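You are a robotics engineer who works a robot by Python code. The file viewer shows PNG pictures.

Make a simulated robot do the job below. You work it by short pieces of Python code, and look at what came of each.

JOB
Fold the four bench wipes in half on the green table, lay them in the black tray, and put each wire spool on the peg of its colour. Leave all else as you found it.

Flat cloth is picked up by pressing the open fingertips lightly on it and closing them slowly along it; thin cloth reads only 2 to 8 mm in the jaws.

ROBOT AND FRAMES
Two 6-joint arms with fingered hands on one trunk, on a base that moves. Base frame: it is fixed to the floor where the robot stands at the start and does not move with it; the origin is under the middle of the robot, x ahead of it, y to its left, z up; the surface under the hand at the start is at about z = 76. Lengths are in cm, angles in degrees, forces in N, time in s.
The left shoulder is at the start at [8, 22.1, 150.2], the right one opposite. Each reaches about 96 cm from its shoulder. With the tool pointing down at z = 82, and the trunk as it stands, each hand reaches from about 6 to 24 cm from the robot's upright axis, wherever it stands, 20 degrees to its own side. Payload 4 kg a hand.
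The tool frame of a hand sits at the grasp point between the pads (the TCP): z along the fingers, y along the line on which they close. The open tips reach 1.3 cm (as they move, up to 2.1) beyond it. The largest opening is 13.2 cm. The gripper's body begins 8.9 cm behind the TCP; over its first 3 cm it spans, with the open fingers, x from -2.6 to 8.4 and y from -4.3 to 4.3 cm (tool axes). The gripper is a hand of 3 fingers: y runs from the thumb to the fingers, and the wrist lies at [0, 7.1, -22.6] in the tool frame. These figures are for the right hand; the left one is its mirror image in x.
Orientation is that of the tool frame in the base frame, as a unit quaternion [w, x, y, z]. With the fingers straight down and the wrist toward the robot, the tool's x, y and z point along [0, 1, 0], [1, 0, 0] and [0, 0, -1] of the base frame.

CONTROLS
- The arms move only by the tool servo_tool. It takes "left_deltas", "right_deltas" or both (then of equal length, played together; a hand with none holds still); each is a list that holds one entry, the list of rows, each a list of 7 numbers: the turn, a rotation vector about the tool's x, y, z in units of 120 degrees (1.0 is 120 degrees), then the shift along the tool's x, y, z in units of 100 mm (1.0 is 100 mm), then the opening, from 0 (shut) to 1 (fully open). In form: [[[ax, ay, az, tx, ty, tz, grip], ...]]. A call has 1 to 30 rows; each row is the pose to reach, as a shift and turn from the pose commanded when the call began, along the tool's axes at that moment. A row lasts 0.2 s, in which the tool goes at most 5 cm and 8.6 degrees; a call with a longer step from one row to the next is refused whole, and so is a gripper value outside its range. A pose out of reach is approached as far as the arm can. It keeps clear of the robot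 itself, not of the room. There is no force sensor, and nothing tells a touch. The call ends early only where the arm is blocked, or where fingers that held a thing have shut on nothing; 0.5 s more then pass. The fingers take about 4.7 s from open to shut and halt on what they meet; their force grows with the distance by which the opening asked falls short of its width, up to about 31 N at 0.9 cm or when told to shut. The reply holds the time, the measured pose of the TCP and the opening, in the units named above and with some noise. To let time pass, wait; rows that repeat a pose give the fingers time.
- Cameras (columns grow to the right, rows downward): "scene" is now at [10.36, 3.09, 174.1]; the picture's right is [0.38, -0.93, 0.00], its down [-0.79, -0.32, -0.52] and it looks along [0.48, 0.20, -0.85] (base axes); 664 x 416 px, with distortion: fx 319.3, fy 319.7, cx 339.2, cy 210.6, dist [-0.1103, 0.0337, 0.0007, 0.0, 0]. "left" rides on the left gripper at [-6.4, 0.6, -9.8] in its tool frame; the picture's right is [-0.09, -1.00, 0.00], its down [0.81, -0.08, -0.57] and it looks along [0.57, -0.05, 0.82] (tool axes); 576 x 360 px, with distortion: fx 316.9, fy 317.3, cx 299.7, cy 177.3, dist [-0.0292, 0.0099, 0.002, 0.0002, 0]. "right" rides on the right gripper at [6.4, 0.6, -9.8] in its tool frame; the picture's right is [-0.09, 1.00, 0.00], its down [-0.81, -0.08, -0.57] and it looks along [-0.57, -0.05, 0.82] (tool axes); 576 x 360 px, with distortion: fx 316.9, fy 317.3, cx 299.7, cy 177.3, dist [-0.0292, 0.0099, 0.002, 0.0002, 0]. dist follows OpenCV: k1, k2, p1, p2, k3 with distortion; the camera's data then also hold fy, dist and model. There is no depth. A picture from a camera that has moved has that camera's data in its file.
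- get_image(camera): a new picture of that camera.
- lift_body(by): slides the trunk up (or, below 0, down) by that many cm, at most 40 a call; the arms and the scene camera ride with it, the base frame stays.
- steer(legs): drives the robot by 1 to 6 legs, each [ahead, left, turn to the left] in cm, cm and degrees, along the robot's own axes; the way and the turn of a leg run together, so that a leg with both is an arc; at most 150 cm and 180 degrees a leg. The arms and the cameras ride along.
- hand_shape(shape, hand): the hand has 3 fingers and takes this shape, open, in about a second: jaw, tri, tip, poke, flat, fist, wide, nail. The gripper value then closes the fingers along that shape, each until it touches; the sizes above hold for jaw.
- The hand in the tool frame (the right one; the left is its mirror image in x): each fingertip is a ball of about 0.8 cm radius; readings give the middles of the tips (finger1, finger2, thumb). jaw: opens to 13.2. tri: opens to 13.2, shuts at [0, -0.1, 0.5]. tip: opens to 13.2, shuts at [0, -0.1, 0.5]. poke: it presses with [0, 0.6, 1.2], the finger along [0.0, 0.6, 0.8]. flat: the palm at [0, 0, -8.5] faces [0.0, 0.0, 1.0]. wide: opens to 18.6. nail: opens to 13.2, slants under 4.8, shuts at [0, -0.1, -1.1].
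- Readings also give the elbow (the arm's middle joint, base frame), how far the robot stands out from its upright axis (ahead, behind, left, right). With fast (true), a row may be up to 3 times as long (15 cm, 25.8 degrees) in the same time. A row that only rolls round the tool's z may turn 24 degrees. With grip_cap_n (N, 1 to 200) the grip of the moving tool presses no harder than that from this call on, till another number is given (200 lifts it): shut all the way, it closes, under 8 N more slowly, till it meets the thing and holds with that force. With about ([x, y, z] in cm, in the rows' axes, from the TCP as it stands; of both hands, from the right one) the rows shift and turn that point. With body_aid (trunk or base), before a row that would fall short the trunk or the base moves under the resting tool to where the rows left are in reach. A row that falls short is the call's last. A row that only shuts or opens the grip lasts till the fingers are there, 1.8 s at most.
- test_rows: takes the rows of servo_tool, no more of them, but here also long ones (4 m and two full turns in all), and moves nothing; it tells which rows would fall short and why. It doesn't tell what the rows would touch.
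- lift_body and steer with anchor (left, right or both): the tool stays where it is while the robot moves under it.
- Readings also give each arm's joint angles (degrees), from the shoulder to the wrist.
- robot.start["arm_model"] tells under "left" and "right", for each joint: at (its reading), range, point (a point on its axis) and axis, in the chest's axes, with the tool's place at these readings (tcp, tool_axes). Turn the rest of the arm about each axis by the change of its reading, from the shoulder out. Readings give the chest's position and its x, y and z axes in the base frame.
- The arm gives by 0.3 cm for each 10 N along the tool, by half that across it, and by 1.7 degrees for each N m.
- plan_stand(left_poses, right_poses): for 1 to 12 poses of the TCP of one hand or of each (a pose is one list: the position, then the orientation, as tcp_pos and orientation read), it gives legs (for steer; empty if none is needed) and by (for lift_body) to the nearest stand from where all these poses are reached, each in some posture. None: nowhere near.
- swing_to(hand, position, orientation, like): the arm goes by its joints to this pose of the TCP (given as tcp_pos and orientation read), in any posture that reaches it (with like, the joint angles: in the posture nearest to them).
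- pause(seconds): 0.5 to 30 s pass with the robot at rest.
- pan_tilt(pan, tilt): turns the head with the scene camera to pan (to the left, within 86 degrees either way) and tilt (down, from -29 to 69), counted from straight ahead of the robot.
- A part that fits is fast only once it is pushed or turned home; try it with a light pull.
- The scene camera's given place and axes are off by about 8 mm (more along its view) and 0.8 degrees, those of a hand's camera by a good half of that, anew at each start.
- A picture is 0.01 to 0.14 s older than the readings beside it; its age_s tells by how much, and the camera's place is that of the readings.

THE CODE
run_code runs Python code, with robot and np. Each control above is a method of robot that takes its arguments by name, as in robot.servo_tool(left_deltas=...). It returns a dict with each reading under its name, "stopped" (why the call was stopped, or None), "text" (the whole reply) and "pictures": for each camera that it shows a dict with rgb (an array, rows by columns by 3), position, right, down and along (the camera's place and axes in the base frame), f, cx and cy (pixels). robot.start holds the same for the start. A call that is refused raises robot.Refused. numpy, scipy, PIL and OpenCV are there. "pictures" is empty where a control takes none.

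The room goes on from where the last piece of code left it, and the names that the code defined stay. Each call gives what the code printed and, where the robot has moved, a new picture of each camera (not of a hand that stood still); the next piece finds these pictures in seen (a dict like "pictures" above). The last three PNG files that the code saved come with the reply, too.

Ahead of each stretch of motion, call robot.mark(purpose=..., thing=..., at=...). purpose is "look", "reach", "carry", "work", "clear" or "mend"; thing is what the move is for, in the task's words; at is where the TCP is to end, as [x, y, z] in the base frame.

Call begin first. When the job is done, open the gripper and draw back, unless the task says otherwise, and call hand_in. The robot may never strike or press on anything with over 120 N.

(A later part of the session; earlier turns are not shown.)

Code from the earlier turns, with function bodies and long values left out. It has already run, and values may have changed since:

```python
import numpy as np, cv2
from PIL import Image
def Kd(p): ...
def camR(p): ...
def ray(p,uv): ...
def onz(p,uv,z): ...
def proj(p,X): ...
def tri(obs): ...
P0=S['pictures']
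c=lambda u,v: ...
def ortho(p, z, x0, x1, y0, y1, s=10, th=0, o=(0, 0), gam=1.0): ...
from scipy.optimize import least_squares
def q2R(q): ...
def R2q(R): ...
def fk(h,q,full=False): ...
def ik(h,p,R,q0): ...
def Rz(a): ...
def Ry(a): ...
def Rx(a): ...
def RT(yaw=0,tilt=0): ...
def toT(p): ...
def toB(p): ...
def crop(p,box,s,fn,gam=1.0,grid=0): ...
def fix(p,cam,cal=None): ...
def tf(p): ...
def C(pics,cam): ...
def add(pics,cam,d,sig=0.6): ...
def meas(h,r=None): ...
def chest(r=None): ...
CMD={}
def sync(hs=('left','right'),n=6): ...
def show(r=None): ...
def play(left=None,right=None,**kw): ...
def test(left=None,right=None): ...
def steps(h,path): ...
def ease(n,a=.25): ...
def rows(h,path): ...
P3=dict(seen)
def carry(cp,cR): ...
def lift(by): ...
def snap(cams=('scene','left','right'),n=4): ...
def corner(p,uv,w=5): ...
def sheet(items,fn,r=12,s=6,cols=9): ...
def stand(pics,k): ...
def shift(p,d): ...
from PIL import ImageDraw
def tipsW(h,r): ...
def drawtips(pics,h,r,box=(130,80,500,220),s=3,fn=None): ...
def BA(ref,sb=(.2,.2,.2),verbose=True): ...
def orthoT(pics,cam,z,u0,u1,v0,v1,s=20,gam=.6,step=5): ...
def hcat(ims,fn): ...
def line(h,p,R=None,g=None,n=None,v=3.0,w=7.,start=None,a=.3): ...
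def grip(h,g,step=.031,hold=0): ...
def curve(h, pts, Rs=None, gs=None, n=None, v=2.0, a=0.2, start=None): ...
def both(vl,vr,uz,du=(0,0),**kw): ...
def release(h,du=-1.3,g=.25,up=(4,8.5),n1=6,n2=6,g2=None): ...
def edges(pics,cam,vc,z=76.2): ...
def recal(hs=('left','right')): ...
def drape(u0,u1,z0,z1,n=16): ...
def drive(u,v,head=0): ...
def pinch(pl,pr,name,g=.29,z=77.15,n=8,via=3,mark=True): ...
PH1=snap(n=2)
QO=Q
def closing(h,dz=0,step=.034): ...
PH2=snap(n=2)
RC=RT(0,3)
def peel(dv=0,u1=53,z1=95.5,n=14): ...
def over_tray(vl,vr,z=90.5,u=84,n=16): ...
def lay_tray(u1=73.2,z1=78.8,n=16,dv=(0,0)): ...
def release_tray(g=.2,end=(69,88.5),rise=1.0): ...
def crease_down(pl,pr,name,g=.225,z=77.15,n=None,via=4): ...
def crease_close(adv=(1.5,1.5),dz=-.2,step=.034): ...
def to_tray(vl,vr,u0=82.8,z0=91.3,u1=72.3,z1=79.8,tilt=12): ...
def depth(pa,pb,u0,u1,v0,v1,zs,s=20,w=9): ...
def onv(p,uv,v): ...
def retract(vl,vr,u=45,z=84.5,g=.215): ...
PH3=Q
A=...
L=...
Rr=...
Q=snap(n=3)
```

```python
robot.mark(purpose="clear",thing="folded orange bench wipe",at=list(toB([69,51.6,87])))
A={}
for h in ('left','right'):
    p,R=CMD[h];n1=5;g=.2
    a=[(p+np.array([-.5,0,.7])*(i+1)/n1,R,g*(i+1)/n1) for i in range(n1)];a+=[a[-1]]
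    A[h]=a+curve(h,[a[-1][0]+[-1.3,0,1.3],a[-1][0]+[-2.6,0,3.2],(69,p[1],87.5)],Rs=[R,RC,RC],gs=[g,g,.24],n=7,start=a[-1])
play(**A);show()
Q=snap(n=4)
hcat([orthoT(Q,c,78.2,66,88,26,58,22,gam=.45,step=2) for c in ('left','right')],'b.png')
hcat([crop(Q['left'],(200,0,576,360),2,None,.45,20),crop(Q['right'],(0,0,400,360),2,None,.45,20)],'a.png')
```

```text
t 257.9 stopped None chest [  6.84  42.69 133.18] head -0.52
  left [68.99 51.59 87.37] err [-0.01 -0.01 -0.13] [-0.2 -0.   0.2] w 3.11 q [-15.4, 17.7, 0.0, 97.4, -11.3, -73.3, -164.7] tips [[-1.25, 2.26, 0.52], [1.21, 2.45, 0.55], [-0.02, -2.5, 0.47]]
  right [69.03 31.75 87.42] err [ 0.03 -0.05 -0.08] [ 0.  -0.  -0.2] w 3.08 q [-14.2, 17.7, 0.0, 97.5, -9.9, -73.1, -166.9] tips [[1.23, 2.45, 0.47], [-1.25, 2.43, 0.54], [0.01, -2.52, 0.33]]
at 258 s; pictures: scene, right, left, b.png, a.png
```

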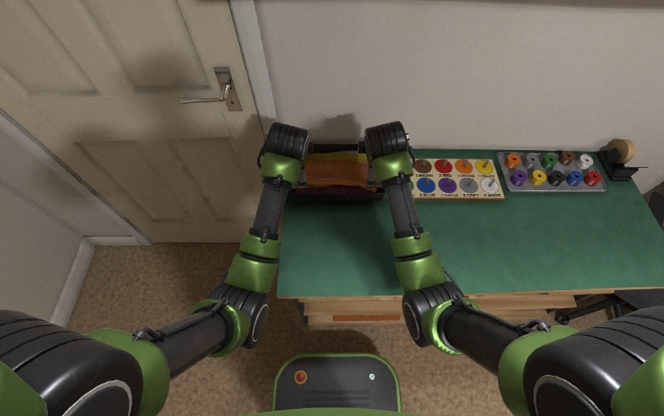

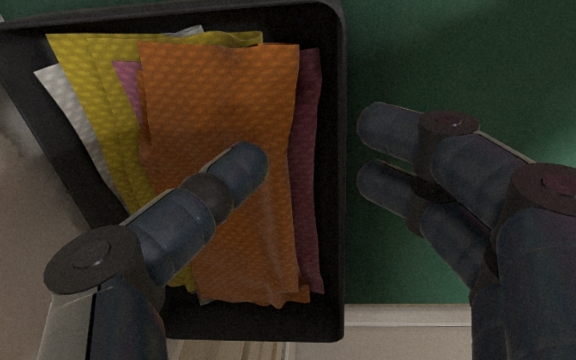

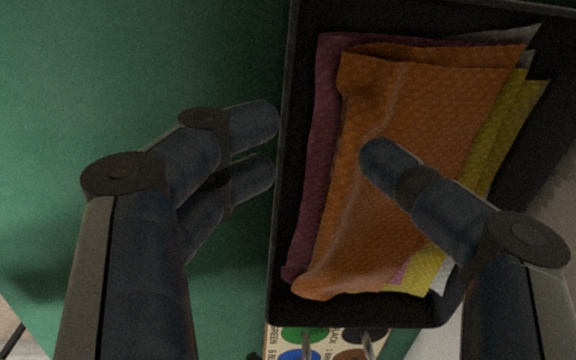

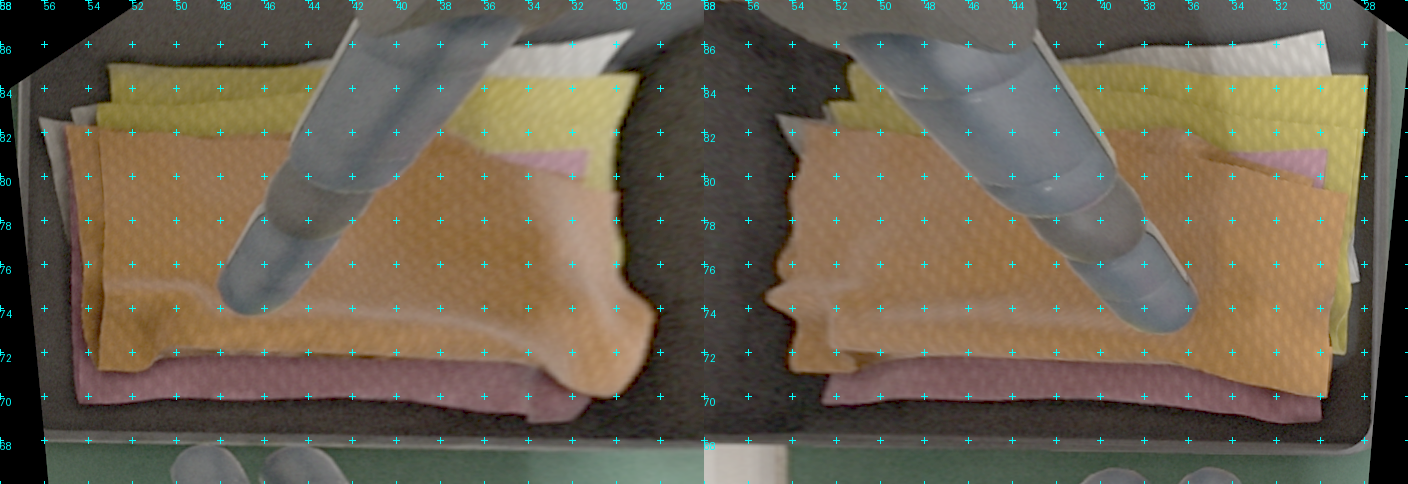

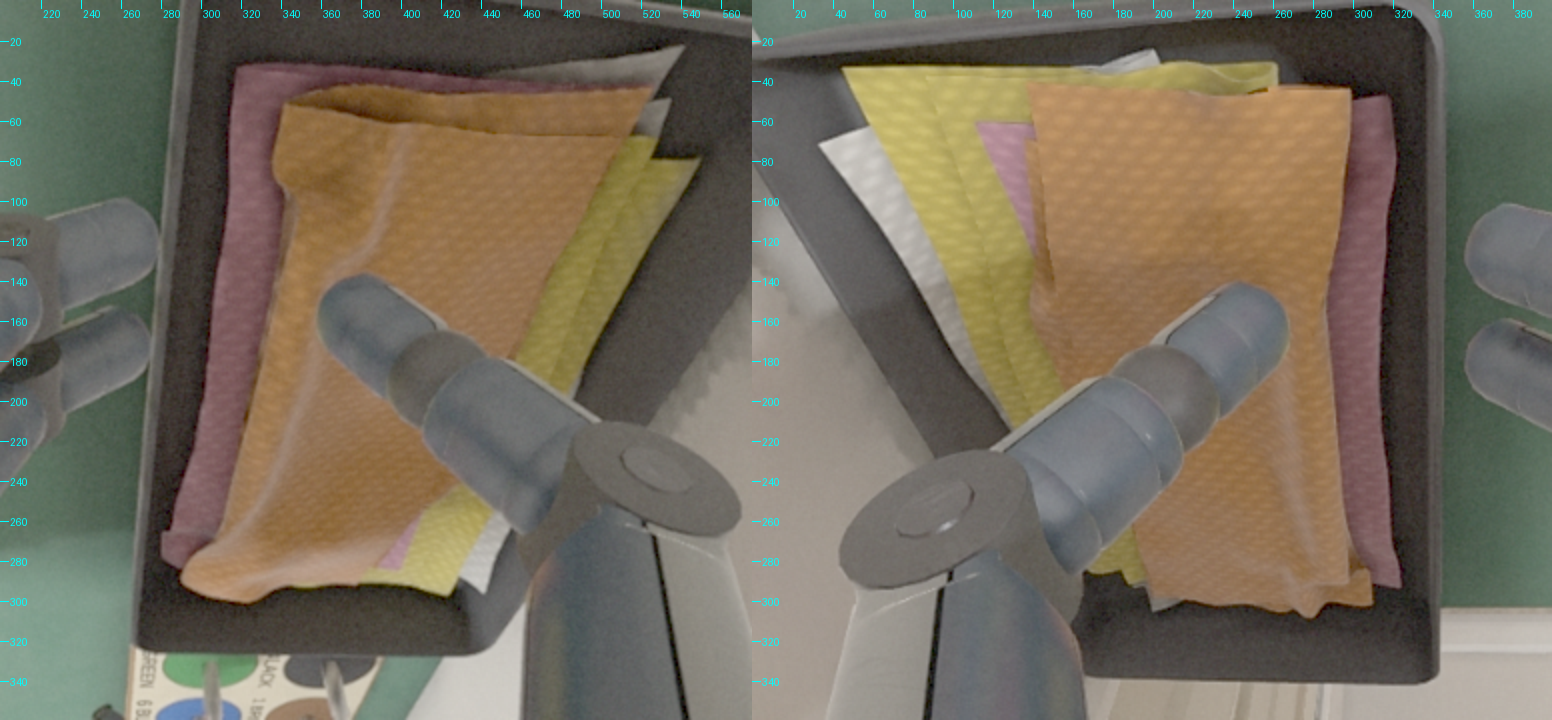

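```python
QT5=Q
hcat([crop(PH1['right'],(0,0,260,360),3,None,.55,20),crop(PH1['left'],(360,0,576,360),3,None,.55,20)],'a.png')
hcat([crop(PH3['right'],(0,0,280,360),3,None,.55,20),crop(PH3['left'],(360,0,576,360),3,None,.55,20)],'b.png')
hcat([crop(P3['right'],(0,30,220,270),3,None,.55,20),crop(P3['left'],(380,0,576,340),3,None,.6,20)],'c.png')
```

```text
at 258 s; pictures: a.png, b.png, c.png
```

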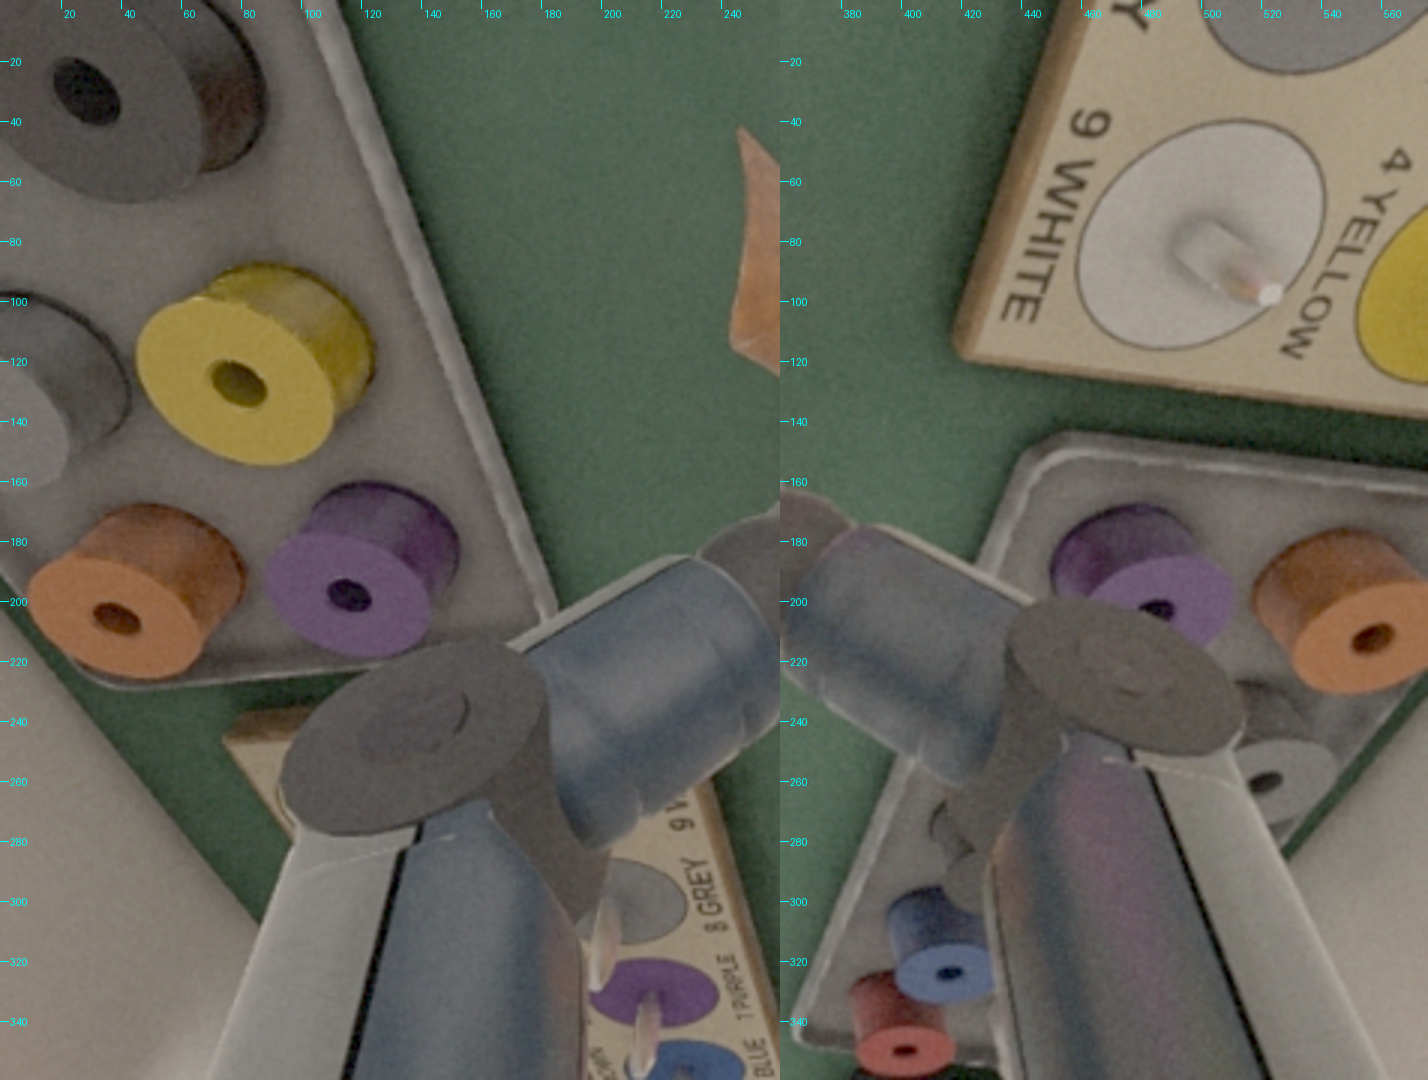

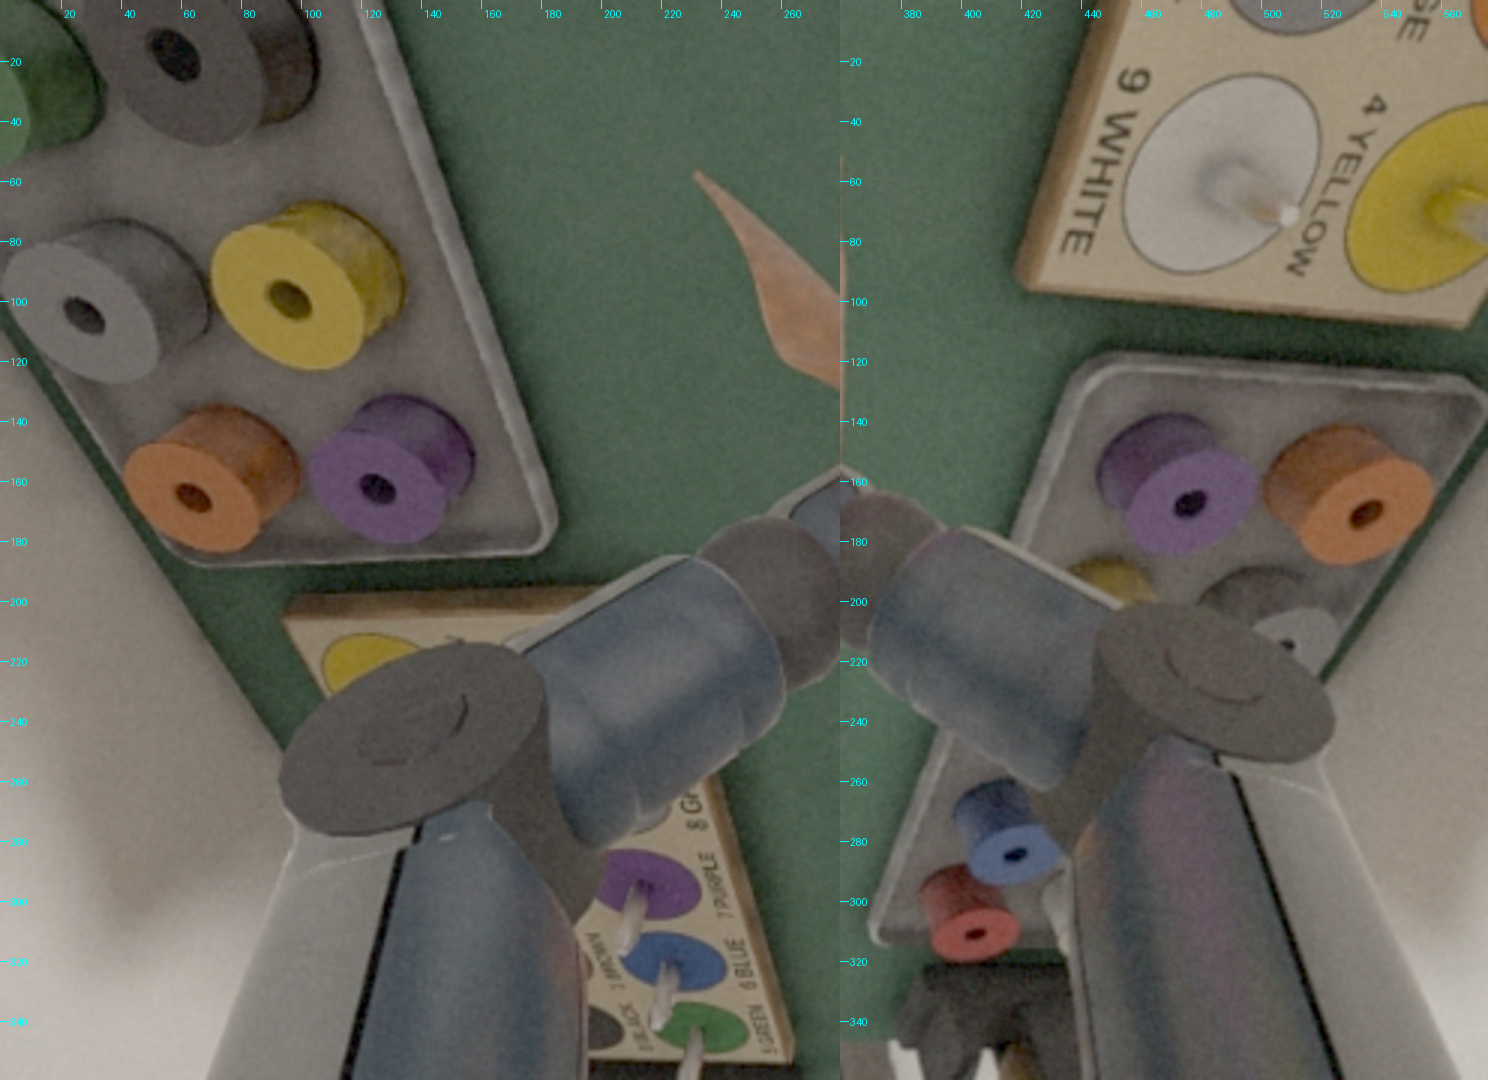

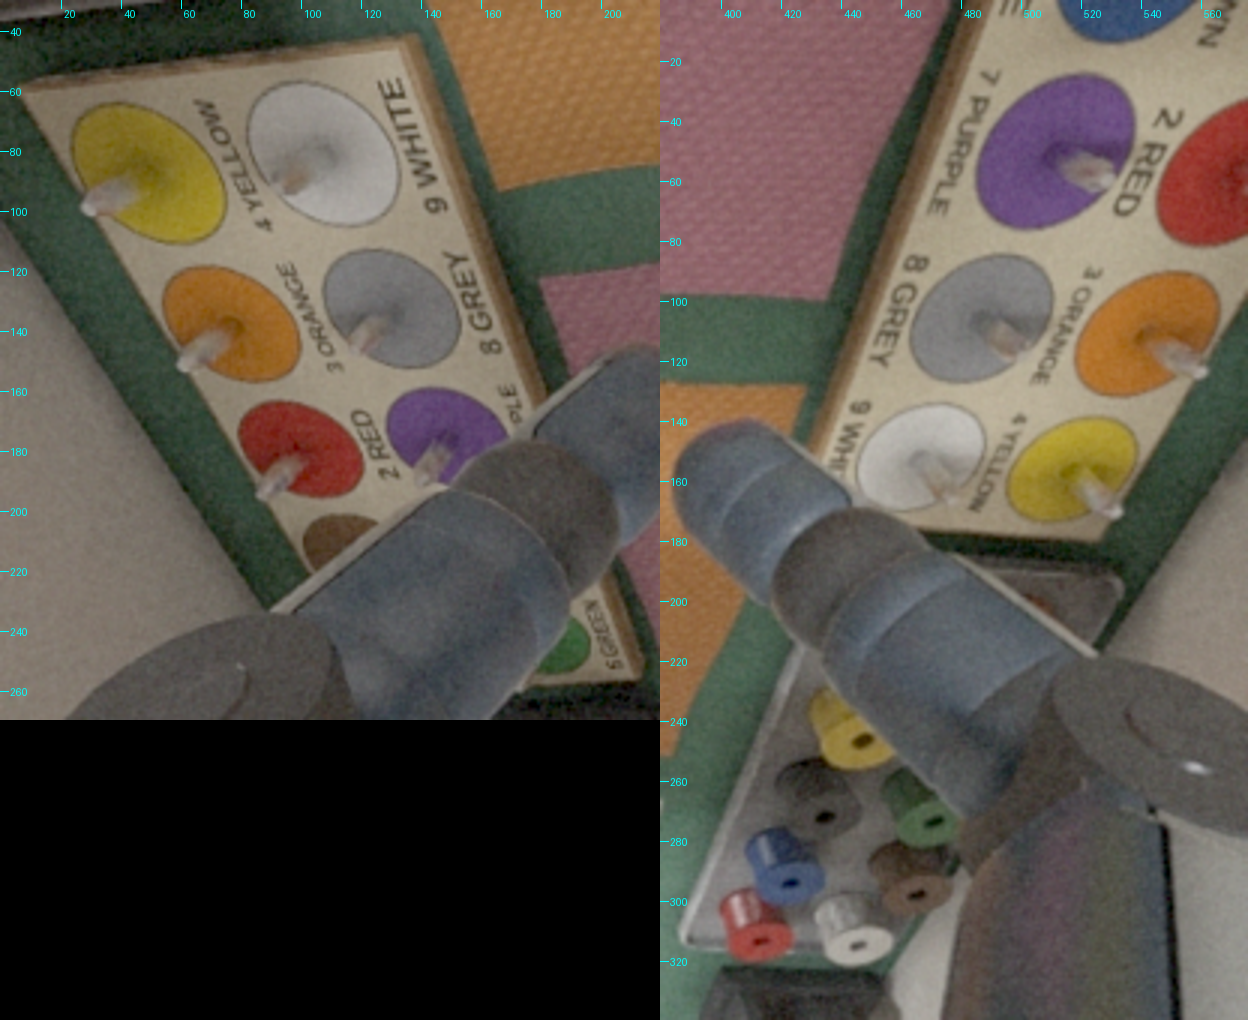

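```python
stand(PH1,3);stand(PH3,4);stand(PH2,5)
S_=lambda d:{'s_'+k:v for k,v in d.items()}
T_=lambda d:{'t_'+k:v for k,v in d.items()}
add(PH1,'right',S_(dict(black=(28.5,29.8),yellow=(79,127),purple=(116,197.7),orange=(38.3,205.5))),.7)
add(PH1,'left',{**S_(dict(orange=(557,212),grey=(521.5,260),blue=(416,323.7),red=(400.7,349.5))),**T_(dict(white=(523,97.5)))},.7)
add(PH3,'right',S_(dict(black=(58.3,17.8),yellow=(96,99.5),grey=(27.7,104.3),purple=(125.5,161.7),orange=(64,165))),.7)
add(PH3,'left',{**S_(dict(purple=(476,167),orange=(535,170.3),blue=(417.7,284.2),red=(404.7,310.5))),**T_(dict(white=(509,71)))},.7)
add(P3,'right',T_(dict(yellow=(29.5,98.5),orange=(61,151),red=(87.3,193.5),purple=(140.3,188))),1.)
add(P3,'left',{**T_(dict(purple=(526.7,60),orange=(559.3,123),yellow=(531.3,169.5))),**S_(dict(yellow=(447,246),black=(434.7,271.8),green=(471,273),blue=(423.3,293.5),brown=(465,297.3),red=(413.3,313),white=(446,314.3)))},.8)
add(P0,'left',T_(dict(red=(109,11.5),brown=(193.5,103),black=(256,171.7))),1.)
hcat([crop(PH2['right'],(0,150,240,360),3,None,.55,20),crop(PH2['left'],(400,0,576,240),3,None,.55,20)],'a.png')
QS=QO
hcat([crop(QS['scene'],(200,140,445,205),6,None,.6,10)],'b.png')
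hcat([crop(P0['left'],(80,0,400,200),4,None,.55,20)],'c.png')
```

```text
at 258 s; pictures: a.png, b.png, c.png
```

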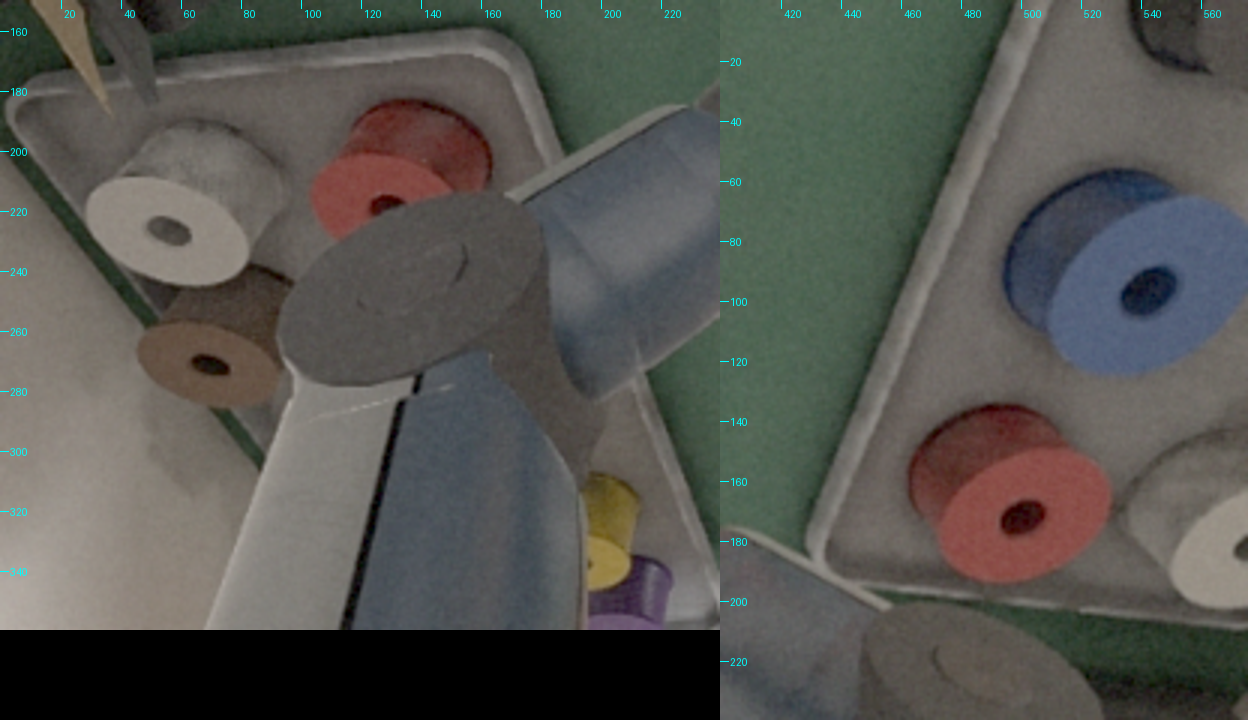

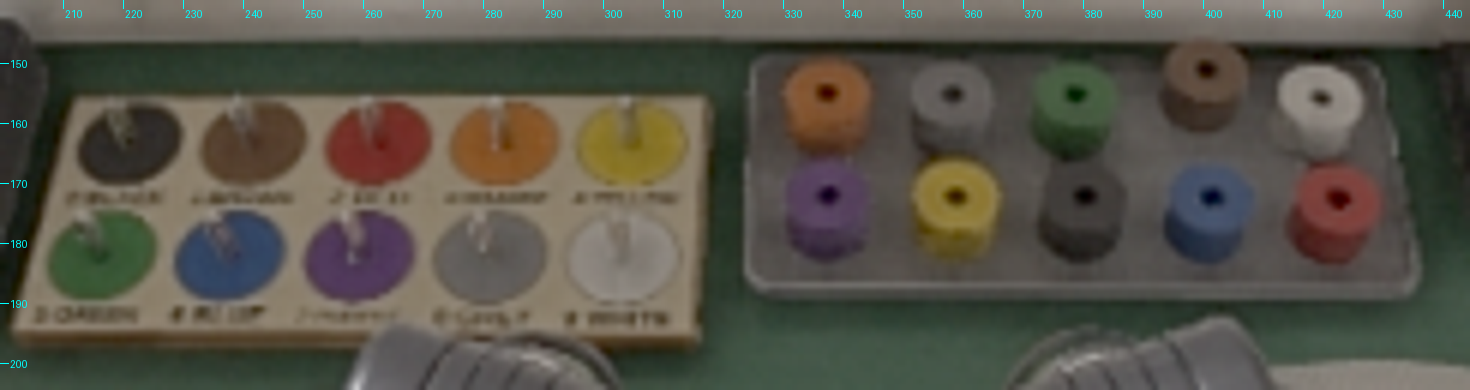

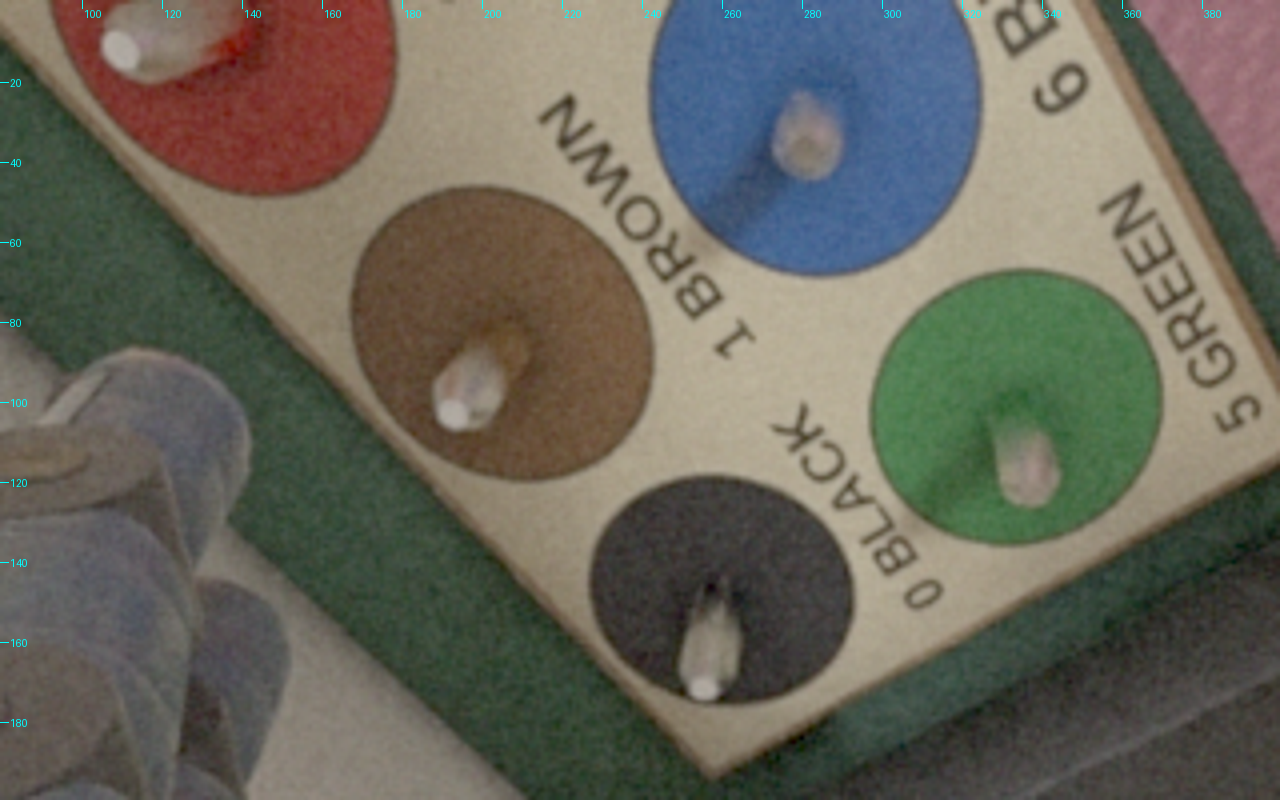

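```python
stand(QO,3)
add(PH2,'right',S_(dict(white=(55.8,226),brown=(69.5,270.5))),.7)
add(PH2,'left',S_(dict(blue=(542.3,96.5),red=(500.3,171.7))),.7)
add(QO,'scene',S_(dict(orange=(337.3,154.8),grey=(358.2,155),green=(378.7,155),brown=(400.5,150.8),white=(419.5,155.6),purple=(337.4,171.7),yellow=(358.7,172),black=(380.2,172),blue=(401.3,172.2),red=(422.5,172.4))),.4)
add(P0,'left',T_(dict(blue=(281,36),green=(337,122))),1.5)
add(QO,'scene',T_(dict(black=(218,157.2),brown=(239.3,157),red=(261,157),orange=(282.5,157),yellow=(304,156.8),green=(213.5,175.8),blue=(235.5,175.8),purple=(257.3,175.8),grey=(279.5,175.8))),.7)
add(P3,'right',T_(dict(grey=(117,144))),2);add(P3,'left',T_(dict(grey=(497,116.5))),2)
PT=BA(3)
for k,v in PT.items():
    if k[1]=='_': print(k,v)
hcat([orthoT(PH1,'right',79.4,69,88,-32,-8,30,step=2),orthoT(PH2,'left',79.4,69,88,-50,-28,30,step=2)],'a.png')
hcat([orthoT(P3,'right',77.2,66,86,-10,14,30,step=2),orthoT(P3,'left',77.2,66,86,-10,14,30,step=2)],'b.png')
```

```text
{'scene': array([ 0.5 ,  0.12, -1.13,  0.55,  0.5 ,  0.22]), 'left': array([-0.63,  0.18, -0.39, -0.41,  0.07, -0.09]), 'right': array([-0.33,  0.  ,  0.59, -0.12, -0.18, -0.51])} 
sd [[0.23 0.3  0.14 0.16 0.12 0.08]
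 [0.06 0.06 0.08 0.09 0.1  0.11]
 [0.06 0.05 0.06 0.1  0.1  0.11]] z 76.1670667101398 0.08724079186527803 rms 0.480787178252325 stands {0: array([ 0.04,  0.11, -0.1 ]), 1: array([-0.1 , -0.03,  0.02]), 2: array([-0.09, -0.01,  0.16]), 4: array([-0.01, -0.  , -0.01]), 5: array([ 0.11, -0.09, -0.04])}
tips [[ 2.3  -1.22  1.63 -0.87  2.76 -1.76]
 [-0.76  0.98  0.35  1.09 -5.24  4.38]
 [ 1.11  0.85 -0.02  2.5  -1.29 -0.31]
 [ 0.88 -4.85  0.45 -2.    1.97 -3.08]]
s_black [ 74.96 -29.99  79.07]
s_blue [ 74.88 -36.49  79.18]
s_brown [ 83.6  -37.21  79.11]
s_green [ 81.82 -29.94  79.1 ]
s_grey [ 81.93 -23.34  79.01]
s_orange [ 81.89 -16.66  79.06]
s_purple [ 75.02 -16.65  79.02]
s_red [ 74.85 -43.09  79.19]
s_white [ 81.8  -43.21  79.1 ]
s_yellow [ 74.99 -23.32  79.06]
t_black [80.15 21.36 80.38]
t_blue [72.27 14.18 80.95]
t_brown [79.9  14.25 80.66]
t_green [72.42 21.07 80.9 ]
t_grey [72.42  0.64 80.55]
t_orange [79.85  0.58 80.83]
t_purple [72.33  7.38 80.7 ]
t_red [79.72  7.28 80.94]
t_white [72.19 -6.09 81.05]
t_yellow [79.86 -6.26 80.78]
at 258 s; pictures: a.png, b.png
```

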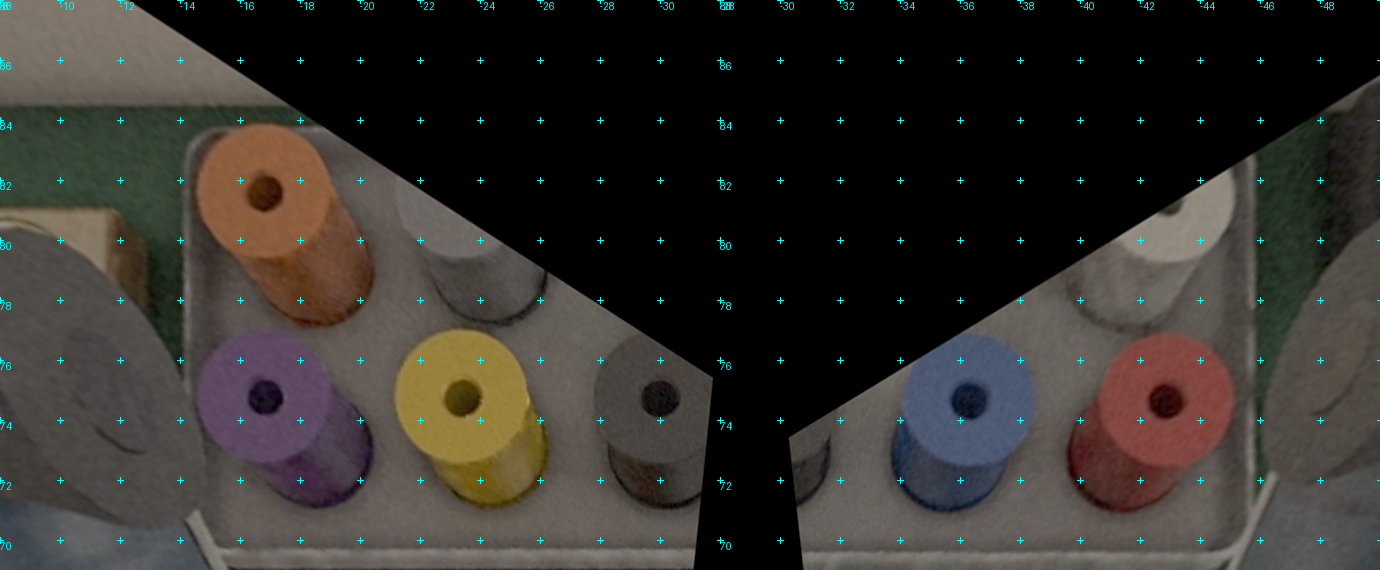

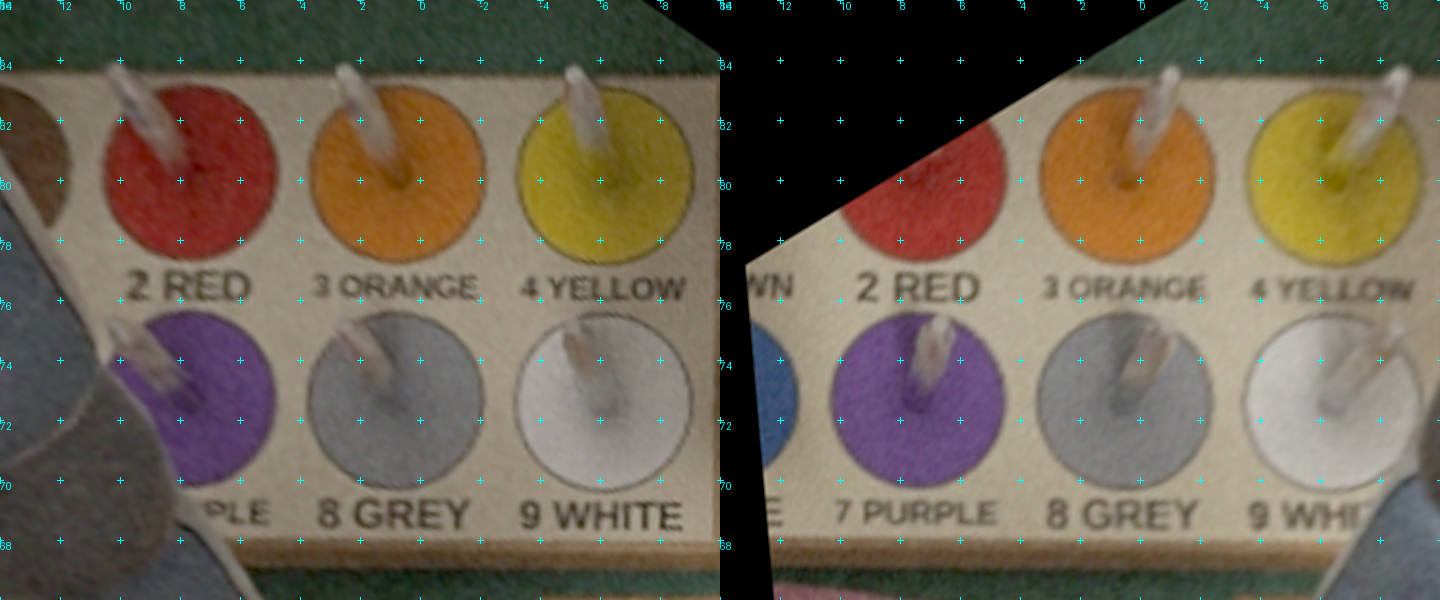

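```python
ORDER='purple orange yellow grey black green blue brown red white'.split()
for ub,vb,cz in [(8.5,8,121),(9.5,7,122)]:
  print(ub,vb,cz)
  for c in ORDER:
    o=[]
    for P,z,yaw in ((PT['s_'+c],78.55,-60 if c=='brown' else -44),(PT['t_'+c],79.6,-15 if c=='black' else -44),(PT['t_'+c],86,-15 if c=='black' else -44)):
        q,e=ik('right',np.array([P[0]-ub,P[1]-vb,z-cz]),RT(yaw),[-15,30,0,60,-30,-70,-140]);o.append((q.round(0)[[0,1,3,4,5,6]],round(e,1)))
    print(c,*o)
for P in [(40,30,-30),(38,28,-33)]:
    q,e=ik('left',np.array(P),RT(30),[10,0,0,120,-10,-90,-150]);print(q.round(0),e,fk('left',q,True)[2][3])
l=C(Q,'left')
```

```text
8.5 8 121
purple (array([  -3.,   29.,   86.,  -28.,  -86., -139.]), np.float64(0.0)) (array([ -27.,   35.,   78.,  -38.,  -96., -118.]), np.float64(0.0)) (array([ -27.,   39.,   82.,  -39., -103., -124.]), np.float64(0.0))
orange (array([  -2.,   40.,   67.,  -28.,  -79., -135.]), np.float64(0.0)) (array([ -19.,   42.,   64.,  -35.,  -86., -122.]), np.float64(0.0)) (array([ -19.,   45.,   70.,  -35.,  -93., -126.]), np.float64(0.0))
yellow (array([   4.,   29.,   86.,  -24.,  -83., -144.]), np.float64(0.0)) (array([ -12.,   39.,   70.,  -33.,  -85., -128.]), np.float64(0.0)) (array([ -12.,   42.,   75.,  -32.,  -93., -133.]), np.float64(0.0))
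grey (array([   4.,   40.,   67.,  -25.,  -76., -141.]), np.float64(0.0)) (array([ -21.,   31.,   85.,  -36.,  -95., -125.]), np.float64(0.0)) (array([ -21.,   35.,   89.,  -37., -102., -130.]), np.float64(0.0))
black (array([  11.,   30.,   84.,  -21.,  -80., -150.]), np.float64(0.0)) (array([ -33.,   59.,   32.,  -32.,  -66., -125.]), np.float64(0.0)) (array([ -33.,   59.,   43.,  -30.,  -75., -131.]), np.float64(0.0))
green (array([  10.,   41.,   64.,  -22.,  -72., -146.]), np.float64(0.0)) (array([ -38.,   49.,   51.,  -40.,  -93., -103.]), np.float64(0.0)) (array([ -38.,   51.,   58.,  -40., -100., -109.]), np.float64(0.0))
blue (array([  18.,   32.,   80.,  -17.,  -76., -155.]), np.float64(0.0)) (array([ -33.,   41.,   67.,  -39.,  -96., -111.]), np.float64(0.0)) (array([ -33.,   44.,   73.,  -40., -102., -117.]), np.float64(0.0))
brown (array([  15.,   51.,   45.,  -29.,  -69., -131.]), np.float64(0.0)) (array([ -30.,   56.,   38.,  -38.,  -83., -105.]), np.float64(0.0)) (array([ -30.,   57.,   47.,  -38.,  -91., -112.]), np.float64(0.0))
red (array([  24.,   36.,   73.,  -13.,  -72., -160.]), np.float64(0.0)) (array([ -24.,   47.,   55.,  -37.,  -86., -115.]), np.float64(0.0)) (array([ -24.,   50.,   62.,  -37.,  -93., -120.]), np.float64(0.0))
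white (array([  22.,   49.,   50.,  -16.,  -62., -155.]), np.float64(0.0)) (array([ -14.,   27.,   90.,  -33.,  -93., -131.]), np.float64(0.0)) (array([ -14.,   32.,   95.,  -34., -101., -136.]), np.float64(0.0))
9.5 7 122
purple (array([  -4.,   27.,   88.,  -29.,  -86., -138.]), np.float64(0.0)) (array([ -29.,   34.,   78.,  -38.,  -96., -117.]), np.float64(0.0)) (array([ -29.,   37.,   83.,  -39., -103., -122.]), np.float64(0.0))
orange (array([  -3.,   38.,   69.,  -29.,  -79., -134.]), np.float64(0.0)) (array([ -20.,   41.,   65.,  -35.,  -87., -120.]), np.float64(0.0)) (array([ -20.,   44.,   71.,  -35.,  -94., -125.]), np.float64(0.0))
yellow (array([   3.,   27.,   88.,  -25.,  -83., -143.]), np.float64(0.0)) (array([ -14.,   37.,   72.,  -33.,  -86., -127.]), np.float64(0.0)) (array([ -14.,   41.,   77.,  -33.,  -93., -132.]), np.float64(0.0))
grey (array([   3.,   38.,   69.,  -26.,  -76., -140.]), np.float64(0.0)) (array([ -23.,   29.,   85.,  -36.,  -95., -123.]), np.float64(0.0)) (array([ -23.,   33.,   90.,  -37., -102., -129.]), np.float64(0.0))
black (array([  10.,   28.,   86.,  -21.,  -80., -149.]), np.float64(0.0)) (array([ -34.,   58.,   32.,  -32.,  -66., -124.]), np.float64(0.0)) (array([ -34.,   58.,   43.,  -30.,  -75., -130.]), np.float64(0.0))
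green (array([   9.,   39.,   67.,  -23.,  -73., -145.]), np.float64(0.0)) (array([ -39.,   49.,   51.,  -40.,  -93., -101.]), np.float64(0.0)) (array([ -39.,   51.,   58.,  -40., -100., -107.]), np.float64(0.0))
blue (array([  17.,   30.,   82.,  -17.,  -76., -155.]), np.float64(0.0)) (array([ -34.,   40.,   67.,  -39.,  -96., -110.]), np.float64(0.0)) (array([ -34.,   43.,   73.,  -40., -103., -115.]), np.float64(0.0))
brown (array([  14.,   48.,   50.,  -29.,  -71., -131.]), np.float64(0.0)) (array([ -31.,   55.,   39.,  -39.,  -83., -104.]), np.float64(0.0)) (array([ -31.,   56.,   48.,  -38.,  -91., -110.]), np.float64(0.0))
red (array([  23.,   34.,   76.,  -14.,  -72., -160.]), np.float64(0.0)) (array([ -26.,   46.,   56.,  -37.,  -87., -113.]), np.float64(0.0)) (array([ -26.,   48.,   63.,  -37.,  -94., -119.]), np.float64(0.0))
white (array([  21.,   46.,   54.,  -16.,  -64., -155.]), np.float64(0.0)) (array([ -16.,   26.,   91.,  -34.,  -93., -130.]), np.float64(0.0)) (array([ -16.,   30.,   96.,  -34., -101., -135.]), np.float64(0.0))
[  10.    7.    0.  147.  -14. -115. -170.] 0.15986136599433717 [ 15.79  23.32 -36.67]
[   6.    0.    0.  147.  -16. -110. -167.] 1.00621921601195 [ 11.53  22.31 -37.4 ]
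at 258 s; pictures: none, as the robot has not moved
```

```python
cp,cR=chest()
robot.mark(purpose="reach",thing="purple wire spool",at=list(toB([75,-16.65,86.5])))
RG=RT(-44,0)
L=line('left',cp+np.array([47,30,-33.]),RT(25,0),.4,n=12)
Rr=line('right',cp+np.array([66.3,-24.6,-35.]),RG,.41,n=12)
test(L,Rr);play(L,Rr)
drive(8.5,8.0);show()
P6=snap(('scene','right'),n=3)
lift(-11.5)
for h in CMD: CMD[h]=(CMD[h][0]+[0,0,.06],CMD[h][1])
show()
P7=snap(n=5)
```

```text
every row is in reach
left fingertips at the last pose, as now bent (base frame): [[-7.6, 88.7, 99.5], [-5.4, 87.6, 99.5], [-4.5, 92.5, 99.6]]
right fingertips at the last pose, as now bent (base frame): [[42.0, 59.8, 97.6], [42.1, 62.2, 97.5], [46.9, 60.7, 97.7]]
t 263.2 stopped None chest [  8.39   7.68 133.18] head -0.82
  left [55.49 37.38 99.92] err [ 0.    0.   -0.08] [0. 0. 0.] w 5.2 q [9.5, 9.6, 0.0, 135.4, -10.4, -105.7, -170.5] tips [[-1.22, 3.45, 0.63], [1.24, 3.46, 0.5], [0.01, -3.46, 0.38]]
  right [ 74.59 -17.39  98.2 ] err [ 0.    0.   -0.08] [0. 0. 0.] w 5.29 q [-3.1, 33.0, 0.0, 93.0, -27.8, -95.2, -143.7] tips [[1.23, 3.43, 0.44], [-1.21, 3.42, 0.61], [-0.01, -3.61, 0.4]]
t 265.1 stopped None chest [  8.41   7.38 121.72] head -0.83
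  left [55.51 37.15 88.55] err [ 0.    0.   -0.06] [0. 0. 0.] w 5.2 q [9.5, 9.7, 0.0, 135.4, -10.3, -105.7, -170.5] tips [[-1.22, 3.45, 0.63], [1.24, 3.46, 0.5], [0.01, -3.46, 0.38]]
  right [ 74.61 -17.58  86.73] err [ 0.    0.   -0.06] [0. 0. 0.] w 5.29 q [-3.1, 33.1, 0.0, 93.0, -27.9, -95.3, -143.7] tips [[1.23, 3.43, 0.44], [-1.21, 3.42, 0.61], [-0.01, -3.61, 0.4]]
at 265 s; pictures: scene, right, left
```

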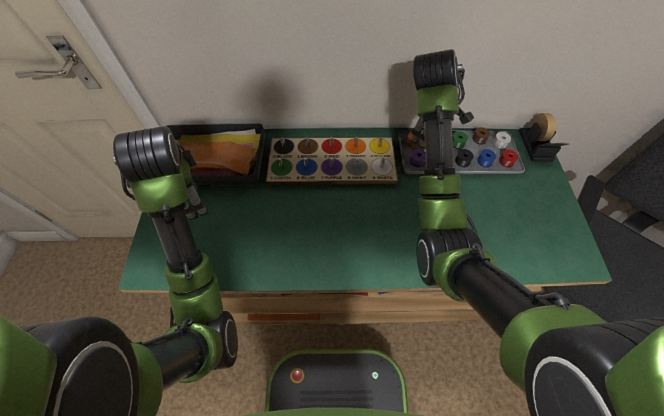

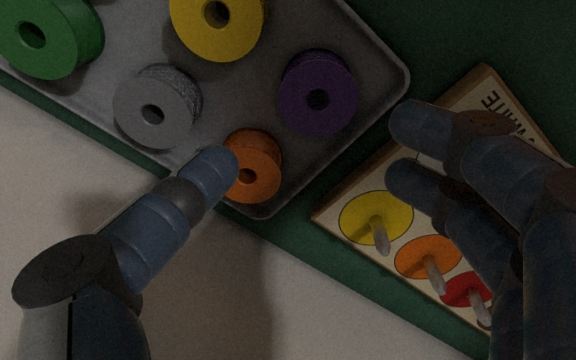

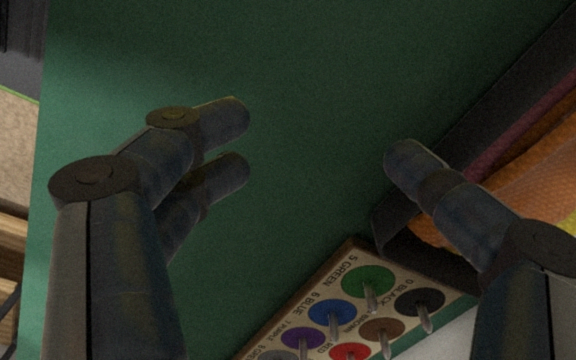

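```python
def circle(p,z,c0,r0,dr=.45,fixr=False,s=40,it=3,dbg=None,minn=14):
    # fit a circle on the plane z in picture p (table-frame camera); returns centre, radius, inliers, rms
    c=np.array(c0[:2],float);r=r0;H=r0+dr+1.2
    u1,v1=c[0]+H,c[1]+H
    raw=ortho(p,z,c[0]-H,u1,c[1]-H,v1,s);valid=cv2.erode((raw.sum(-1)>0).astype('u1'),np.ones((9,9),'u1'))
    im=cv2.GaussianBlur(np.sqrt(raw.astype('f4')+2),(0,0),1.6)
    th=np.linspace(0,2*np.pi,90,endpoint=False)
    for k in range(it):
        w=dr if k==0 else .14
        rr=np.arange(-w,w+1e-6,.0125)+r
        X=c[0]+np.outer(np.cos(th),rr);Y=c[1]+np.outer(np.sin(th),rr)
        mx,my=((v1-Y)*s).astype('f4'),((u1-X)*s).astype('f4')
        pr=cv2.remap(im,mx,my,cv2.INTER_LINEAR);ok=cv2.remap(valid,mx,my,cv2.INTER_NEAREST).min(1)>0
        g=np.linalg.norm(np.gradient(pr,axis=1),axis=2);j=g.argmax(1);m=g.max(1)
        ok&=(j>0)&(j<len(rr)-1)&(m>.012)
        E=np.c_[X[np.arange(90),j],Y[np.arange(90),j]][ok]
        if len(E)<minn: return None
        best=None;rs=np.random.RandomState(0)
        for _ in range(250):
            a=E[rs.choice(len(E),3,replace=False)]
            try: x=np.linalg.solve(np.c_[2*a,np.ones(3)],(a**2).sum(1))
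            except np.linalg.LinAlgError: continue
            cc=x[:2];r_=np.sqrt(max(x[2]+cc@cc,0))
            if abs(r_-r0)>max(.1,.06*r0): continue
            n=(abs(np.linalg.norm(E-cc,axis=1)-r_)<.035)
            if best is None or n.sum()>best[0].sum(): best=(n,cc,r_)
        if best is None or best[0].sum()<minn: return None
        I=E[best[0]]
        f=least_squares(lambda x:np.r_[np.linalg.norm(I-x[:2],axis=1)-x[2],(x[2]-r0)*(10 if fixr else 0)],np.r_[best[1],best[2]])
        c,r=f.x[:2],f.x[2]
    if dbg is not None:
        t=Image.fromarray((255*(raw/255.)**.5).astype('u1'));d=ImageDraw.Draw(t)
        for e in I: x,y=(v1-e[1])*s,(u1-e[0])*s;d.ellipse([x-1,y-1,x+1,y+1],fill='cyan')
        x,y=(v1-c[1])*s,(u1-c[0])*s;d.line([x-5,y,x+5,y],fill='red');d.line([x,y-5,x,y+5],fill='red');dbg.append(t)
    return np.r_[c,r,len(I),np.std(f.fun[:-1])]
dbg=[]
for P,nm in ((P7,'P7'),(P6,'P6')):
  for c in ('purple','orange','yellow','grey','green'):
    print(nm,c,PT['s_'+c],circle(C(P,'right'),79.08,PT['s_'+c],2.22,dbg=dbg if P is P7 else None),circle(C(P,'right'),79.08,PT['s_'+c],.6,dr=.35))
hcat(dbg,'a.png')
GRID={c:np.array([79.95 if i<5 else 72.4,21.2-6.87*(i%5)]) for i,c in enumerate('black brown red orange yellow green blue purple grey white'.split())}
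dbg=[]
for c in GRID:
    print(c,GRID[c],circle(C(P7,'scene'),77.5,GRID[c],2.9,dr=.6),circle(C(P6,'right'),77.5,GRID[c],2.9),circle(C(P7,'right'),77.5,GRID[c],2.9),circle(C(P7,'left'),77.5,GRID[c],2.9))
hcat([orthoT(P7,'scene',77.5,66,86,-12,26,22,step=2),orthoT(P6,'right',77.5,66,86,-12,12,22,step=2)],'b.png')
```

```text
P7 purple [ 75.02 -16.65  79.02] [ 74.83 -16.72   2.26  75.     0.02] [ 74.83 -16.76   0.64  66.     0.02]
P7 orange [ 81.89 -16.66  79.06] [ 81.79 -16.69   2.24  63.     0.02] [ 81.71 -16.74   0.62  77.     0.01]
P7 yellow [ 74.99 -23.32  79.06] [ 74.83 -23.41   2.27  51.     0.01] [ 74.83 -23.4    0.62  59.     0.01]
P7 grey [ 81.93 -23.34  79.01] [ 81.79 -23.42   2.25  73.     0.01] [ 81.71 -23.42   0.63  70.     0.01]
P7 green [ 81.82 -29.94  79.1 ] [ 81.78 -30.14   2.24  42.     0.01] [ 81.7  -30.1    0.62  81.     0.01]
P6 purple [ 75.02 -16.65  79.02] [ 74.84 -16.76   2.23  62.     0.02] [ 74.84 -16.78   0.63  50.     0.01]
P6 orange [ 81.89 -16.66  79.06] [ 81.73 -16.77   2.24  73.     0.02] [ 81.7  -16.8    0.63  79.     0.02]
P6 yellow [ 74.99 -23.32  79.06] [ 74.85 -23.42   2.24  35.     0.01] None
P6 grey [ 81.93 -23.34  79.01] [ 81.7  -23.43   2.25  60.     0.02] [ 81.68 -23.43   0.62  62.     0.01]
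P6 green [ 81.82 -29.94  79.1 ] [ 81.73 -30.08   2.22  44.     0.01] [ 81.67 -30.07   0.62  53.     0.01]
black [79.95 21.2 ] [80.02 20.98  2.79 41.    0.02] None None [80.19 20.79  2.89 74.    0.02]
brown [79.95 14.33] [79.9  14.14  2.85 41.    0.02] [79.85 14.25  2.75 41.    0.02] [79.73 14.45  2.89 41.    0.02] [80.13 13.89  2.92 74.    0.02]
red [79.95  7.46] [79.83  7.32  2.85 45.    0.02] [79.62  7.42  2.92 39.    0.02] [79.69  7.55  2.87 45.    0.02] [80.08  6.98  2.89 48.    0.02]
orange [79.95  0.59] [79.75  0.5   2.95 44.    0.02] [79.55  0.63  2.98 56.    0.02] [79.59  0.74  2.96 64.    0.02] None
yellow [79.95 -6.28] [79.7  -6.4   2.98 42.    0.02] [79.52 -6.26  2.96 88.    0.01] [79.54 -6.15  2.97 71.    0.01] None
green [72.4 21.2] [72.47 21.    2.9  49.    0.02] [72.5  21.3   2.92 25.    0.02] None [72.68 20.88  2.94 78.    0.02]
blue [72.4  14.33] [72.4  14.19  2.89 49.    0.02] [72.09 14.16  2.87 30.    0.02] None [72.63 13.97  2.94 72.    0.02]
purple [72.4   7.46] [72.38  7.32  2.91 49.    0.02] [72.64  7.11  2.84 30.    0.02] [72.59  7.99  2.85 25.    0.02] [72.57  7.07  2.93 62.    0.02]
grey [72.4   0.59] [72.32  0.58  2.99 41.    0.02] [72.41  0.32  2.99 33.    0.02] [72.04  0.62  2.95 30.    0.02] [72.47  0.25  2.94 36.    0.02]
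white [72.4  -6.28] [72.22 -6.3   2.73 47.    0.02] [72.06 -6.2   2.83 71.    0.02] [72.14 -6.13  2.89 33.    0.02] None
at 265 s; pictures: a.png, b.png
```

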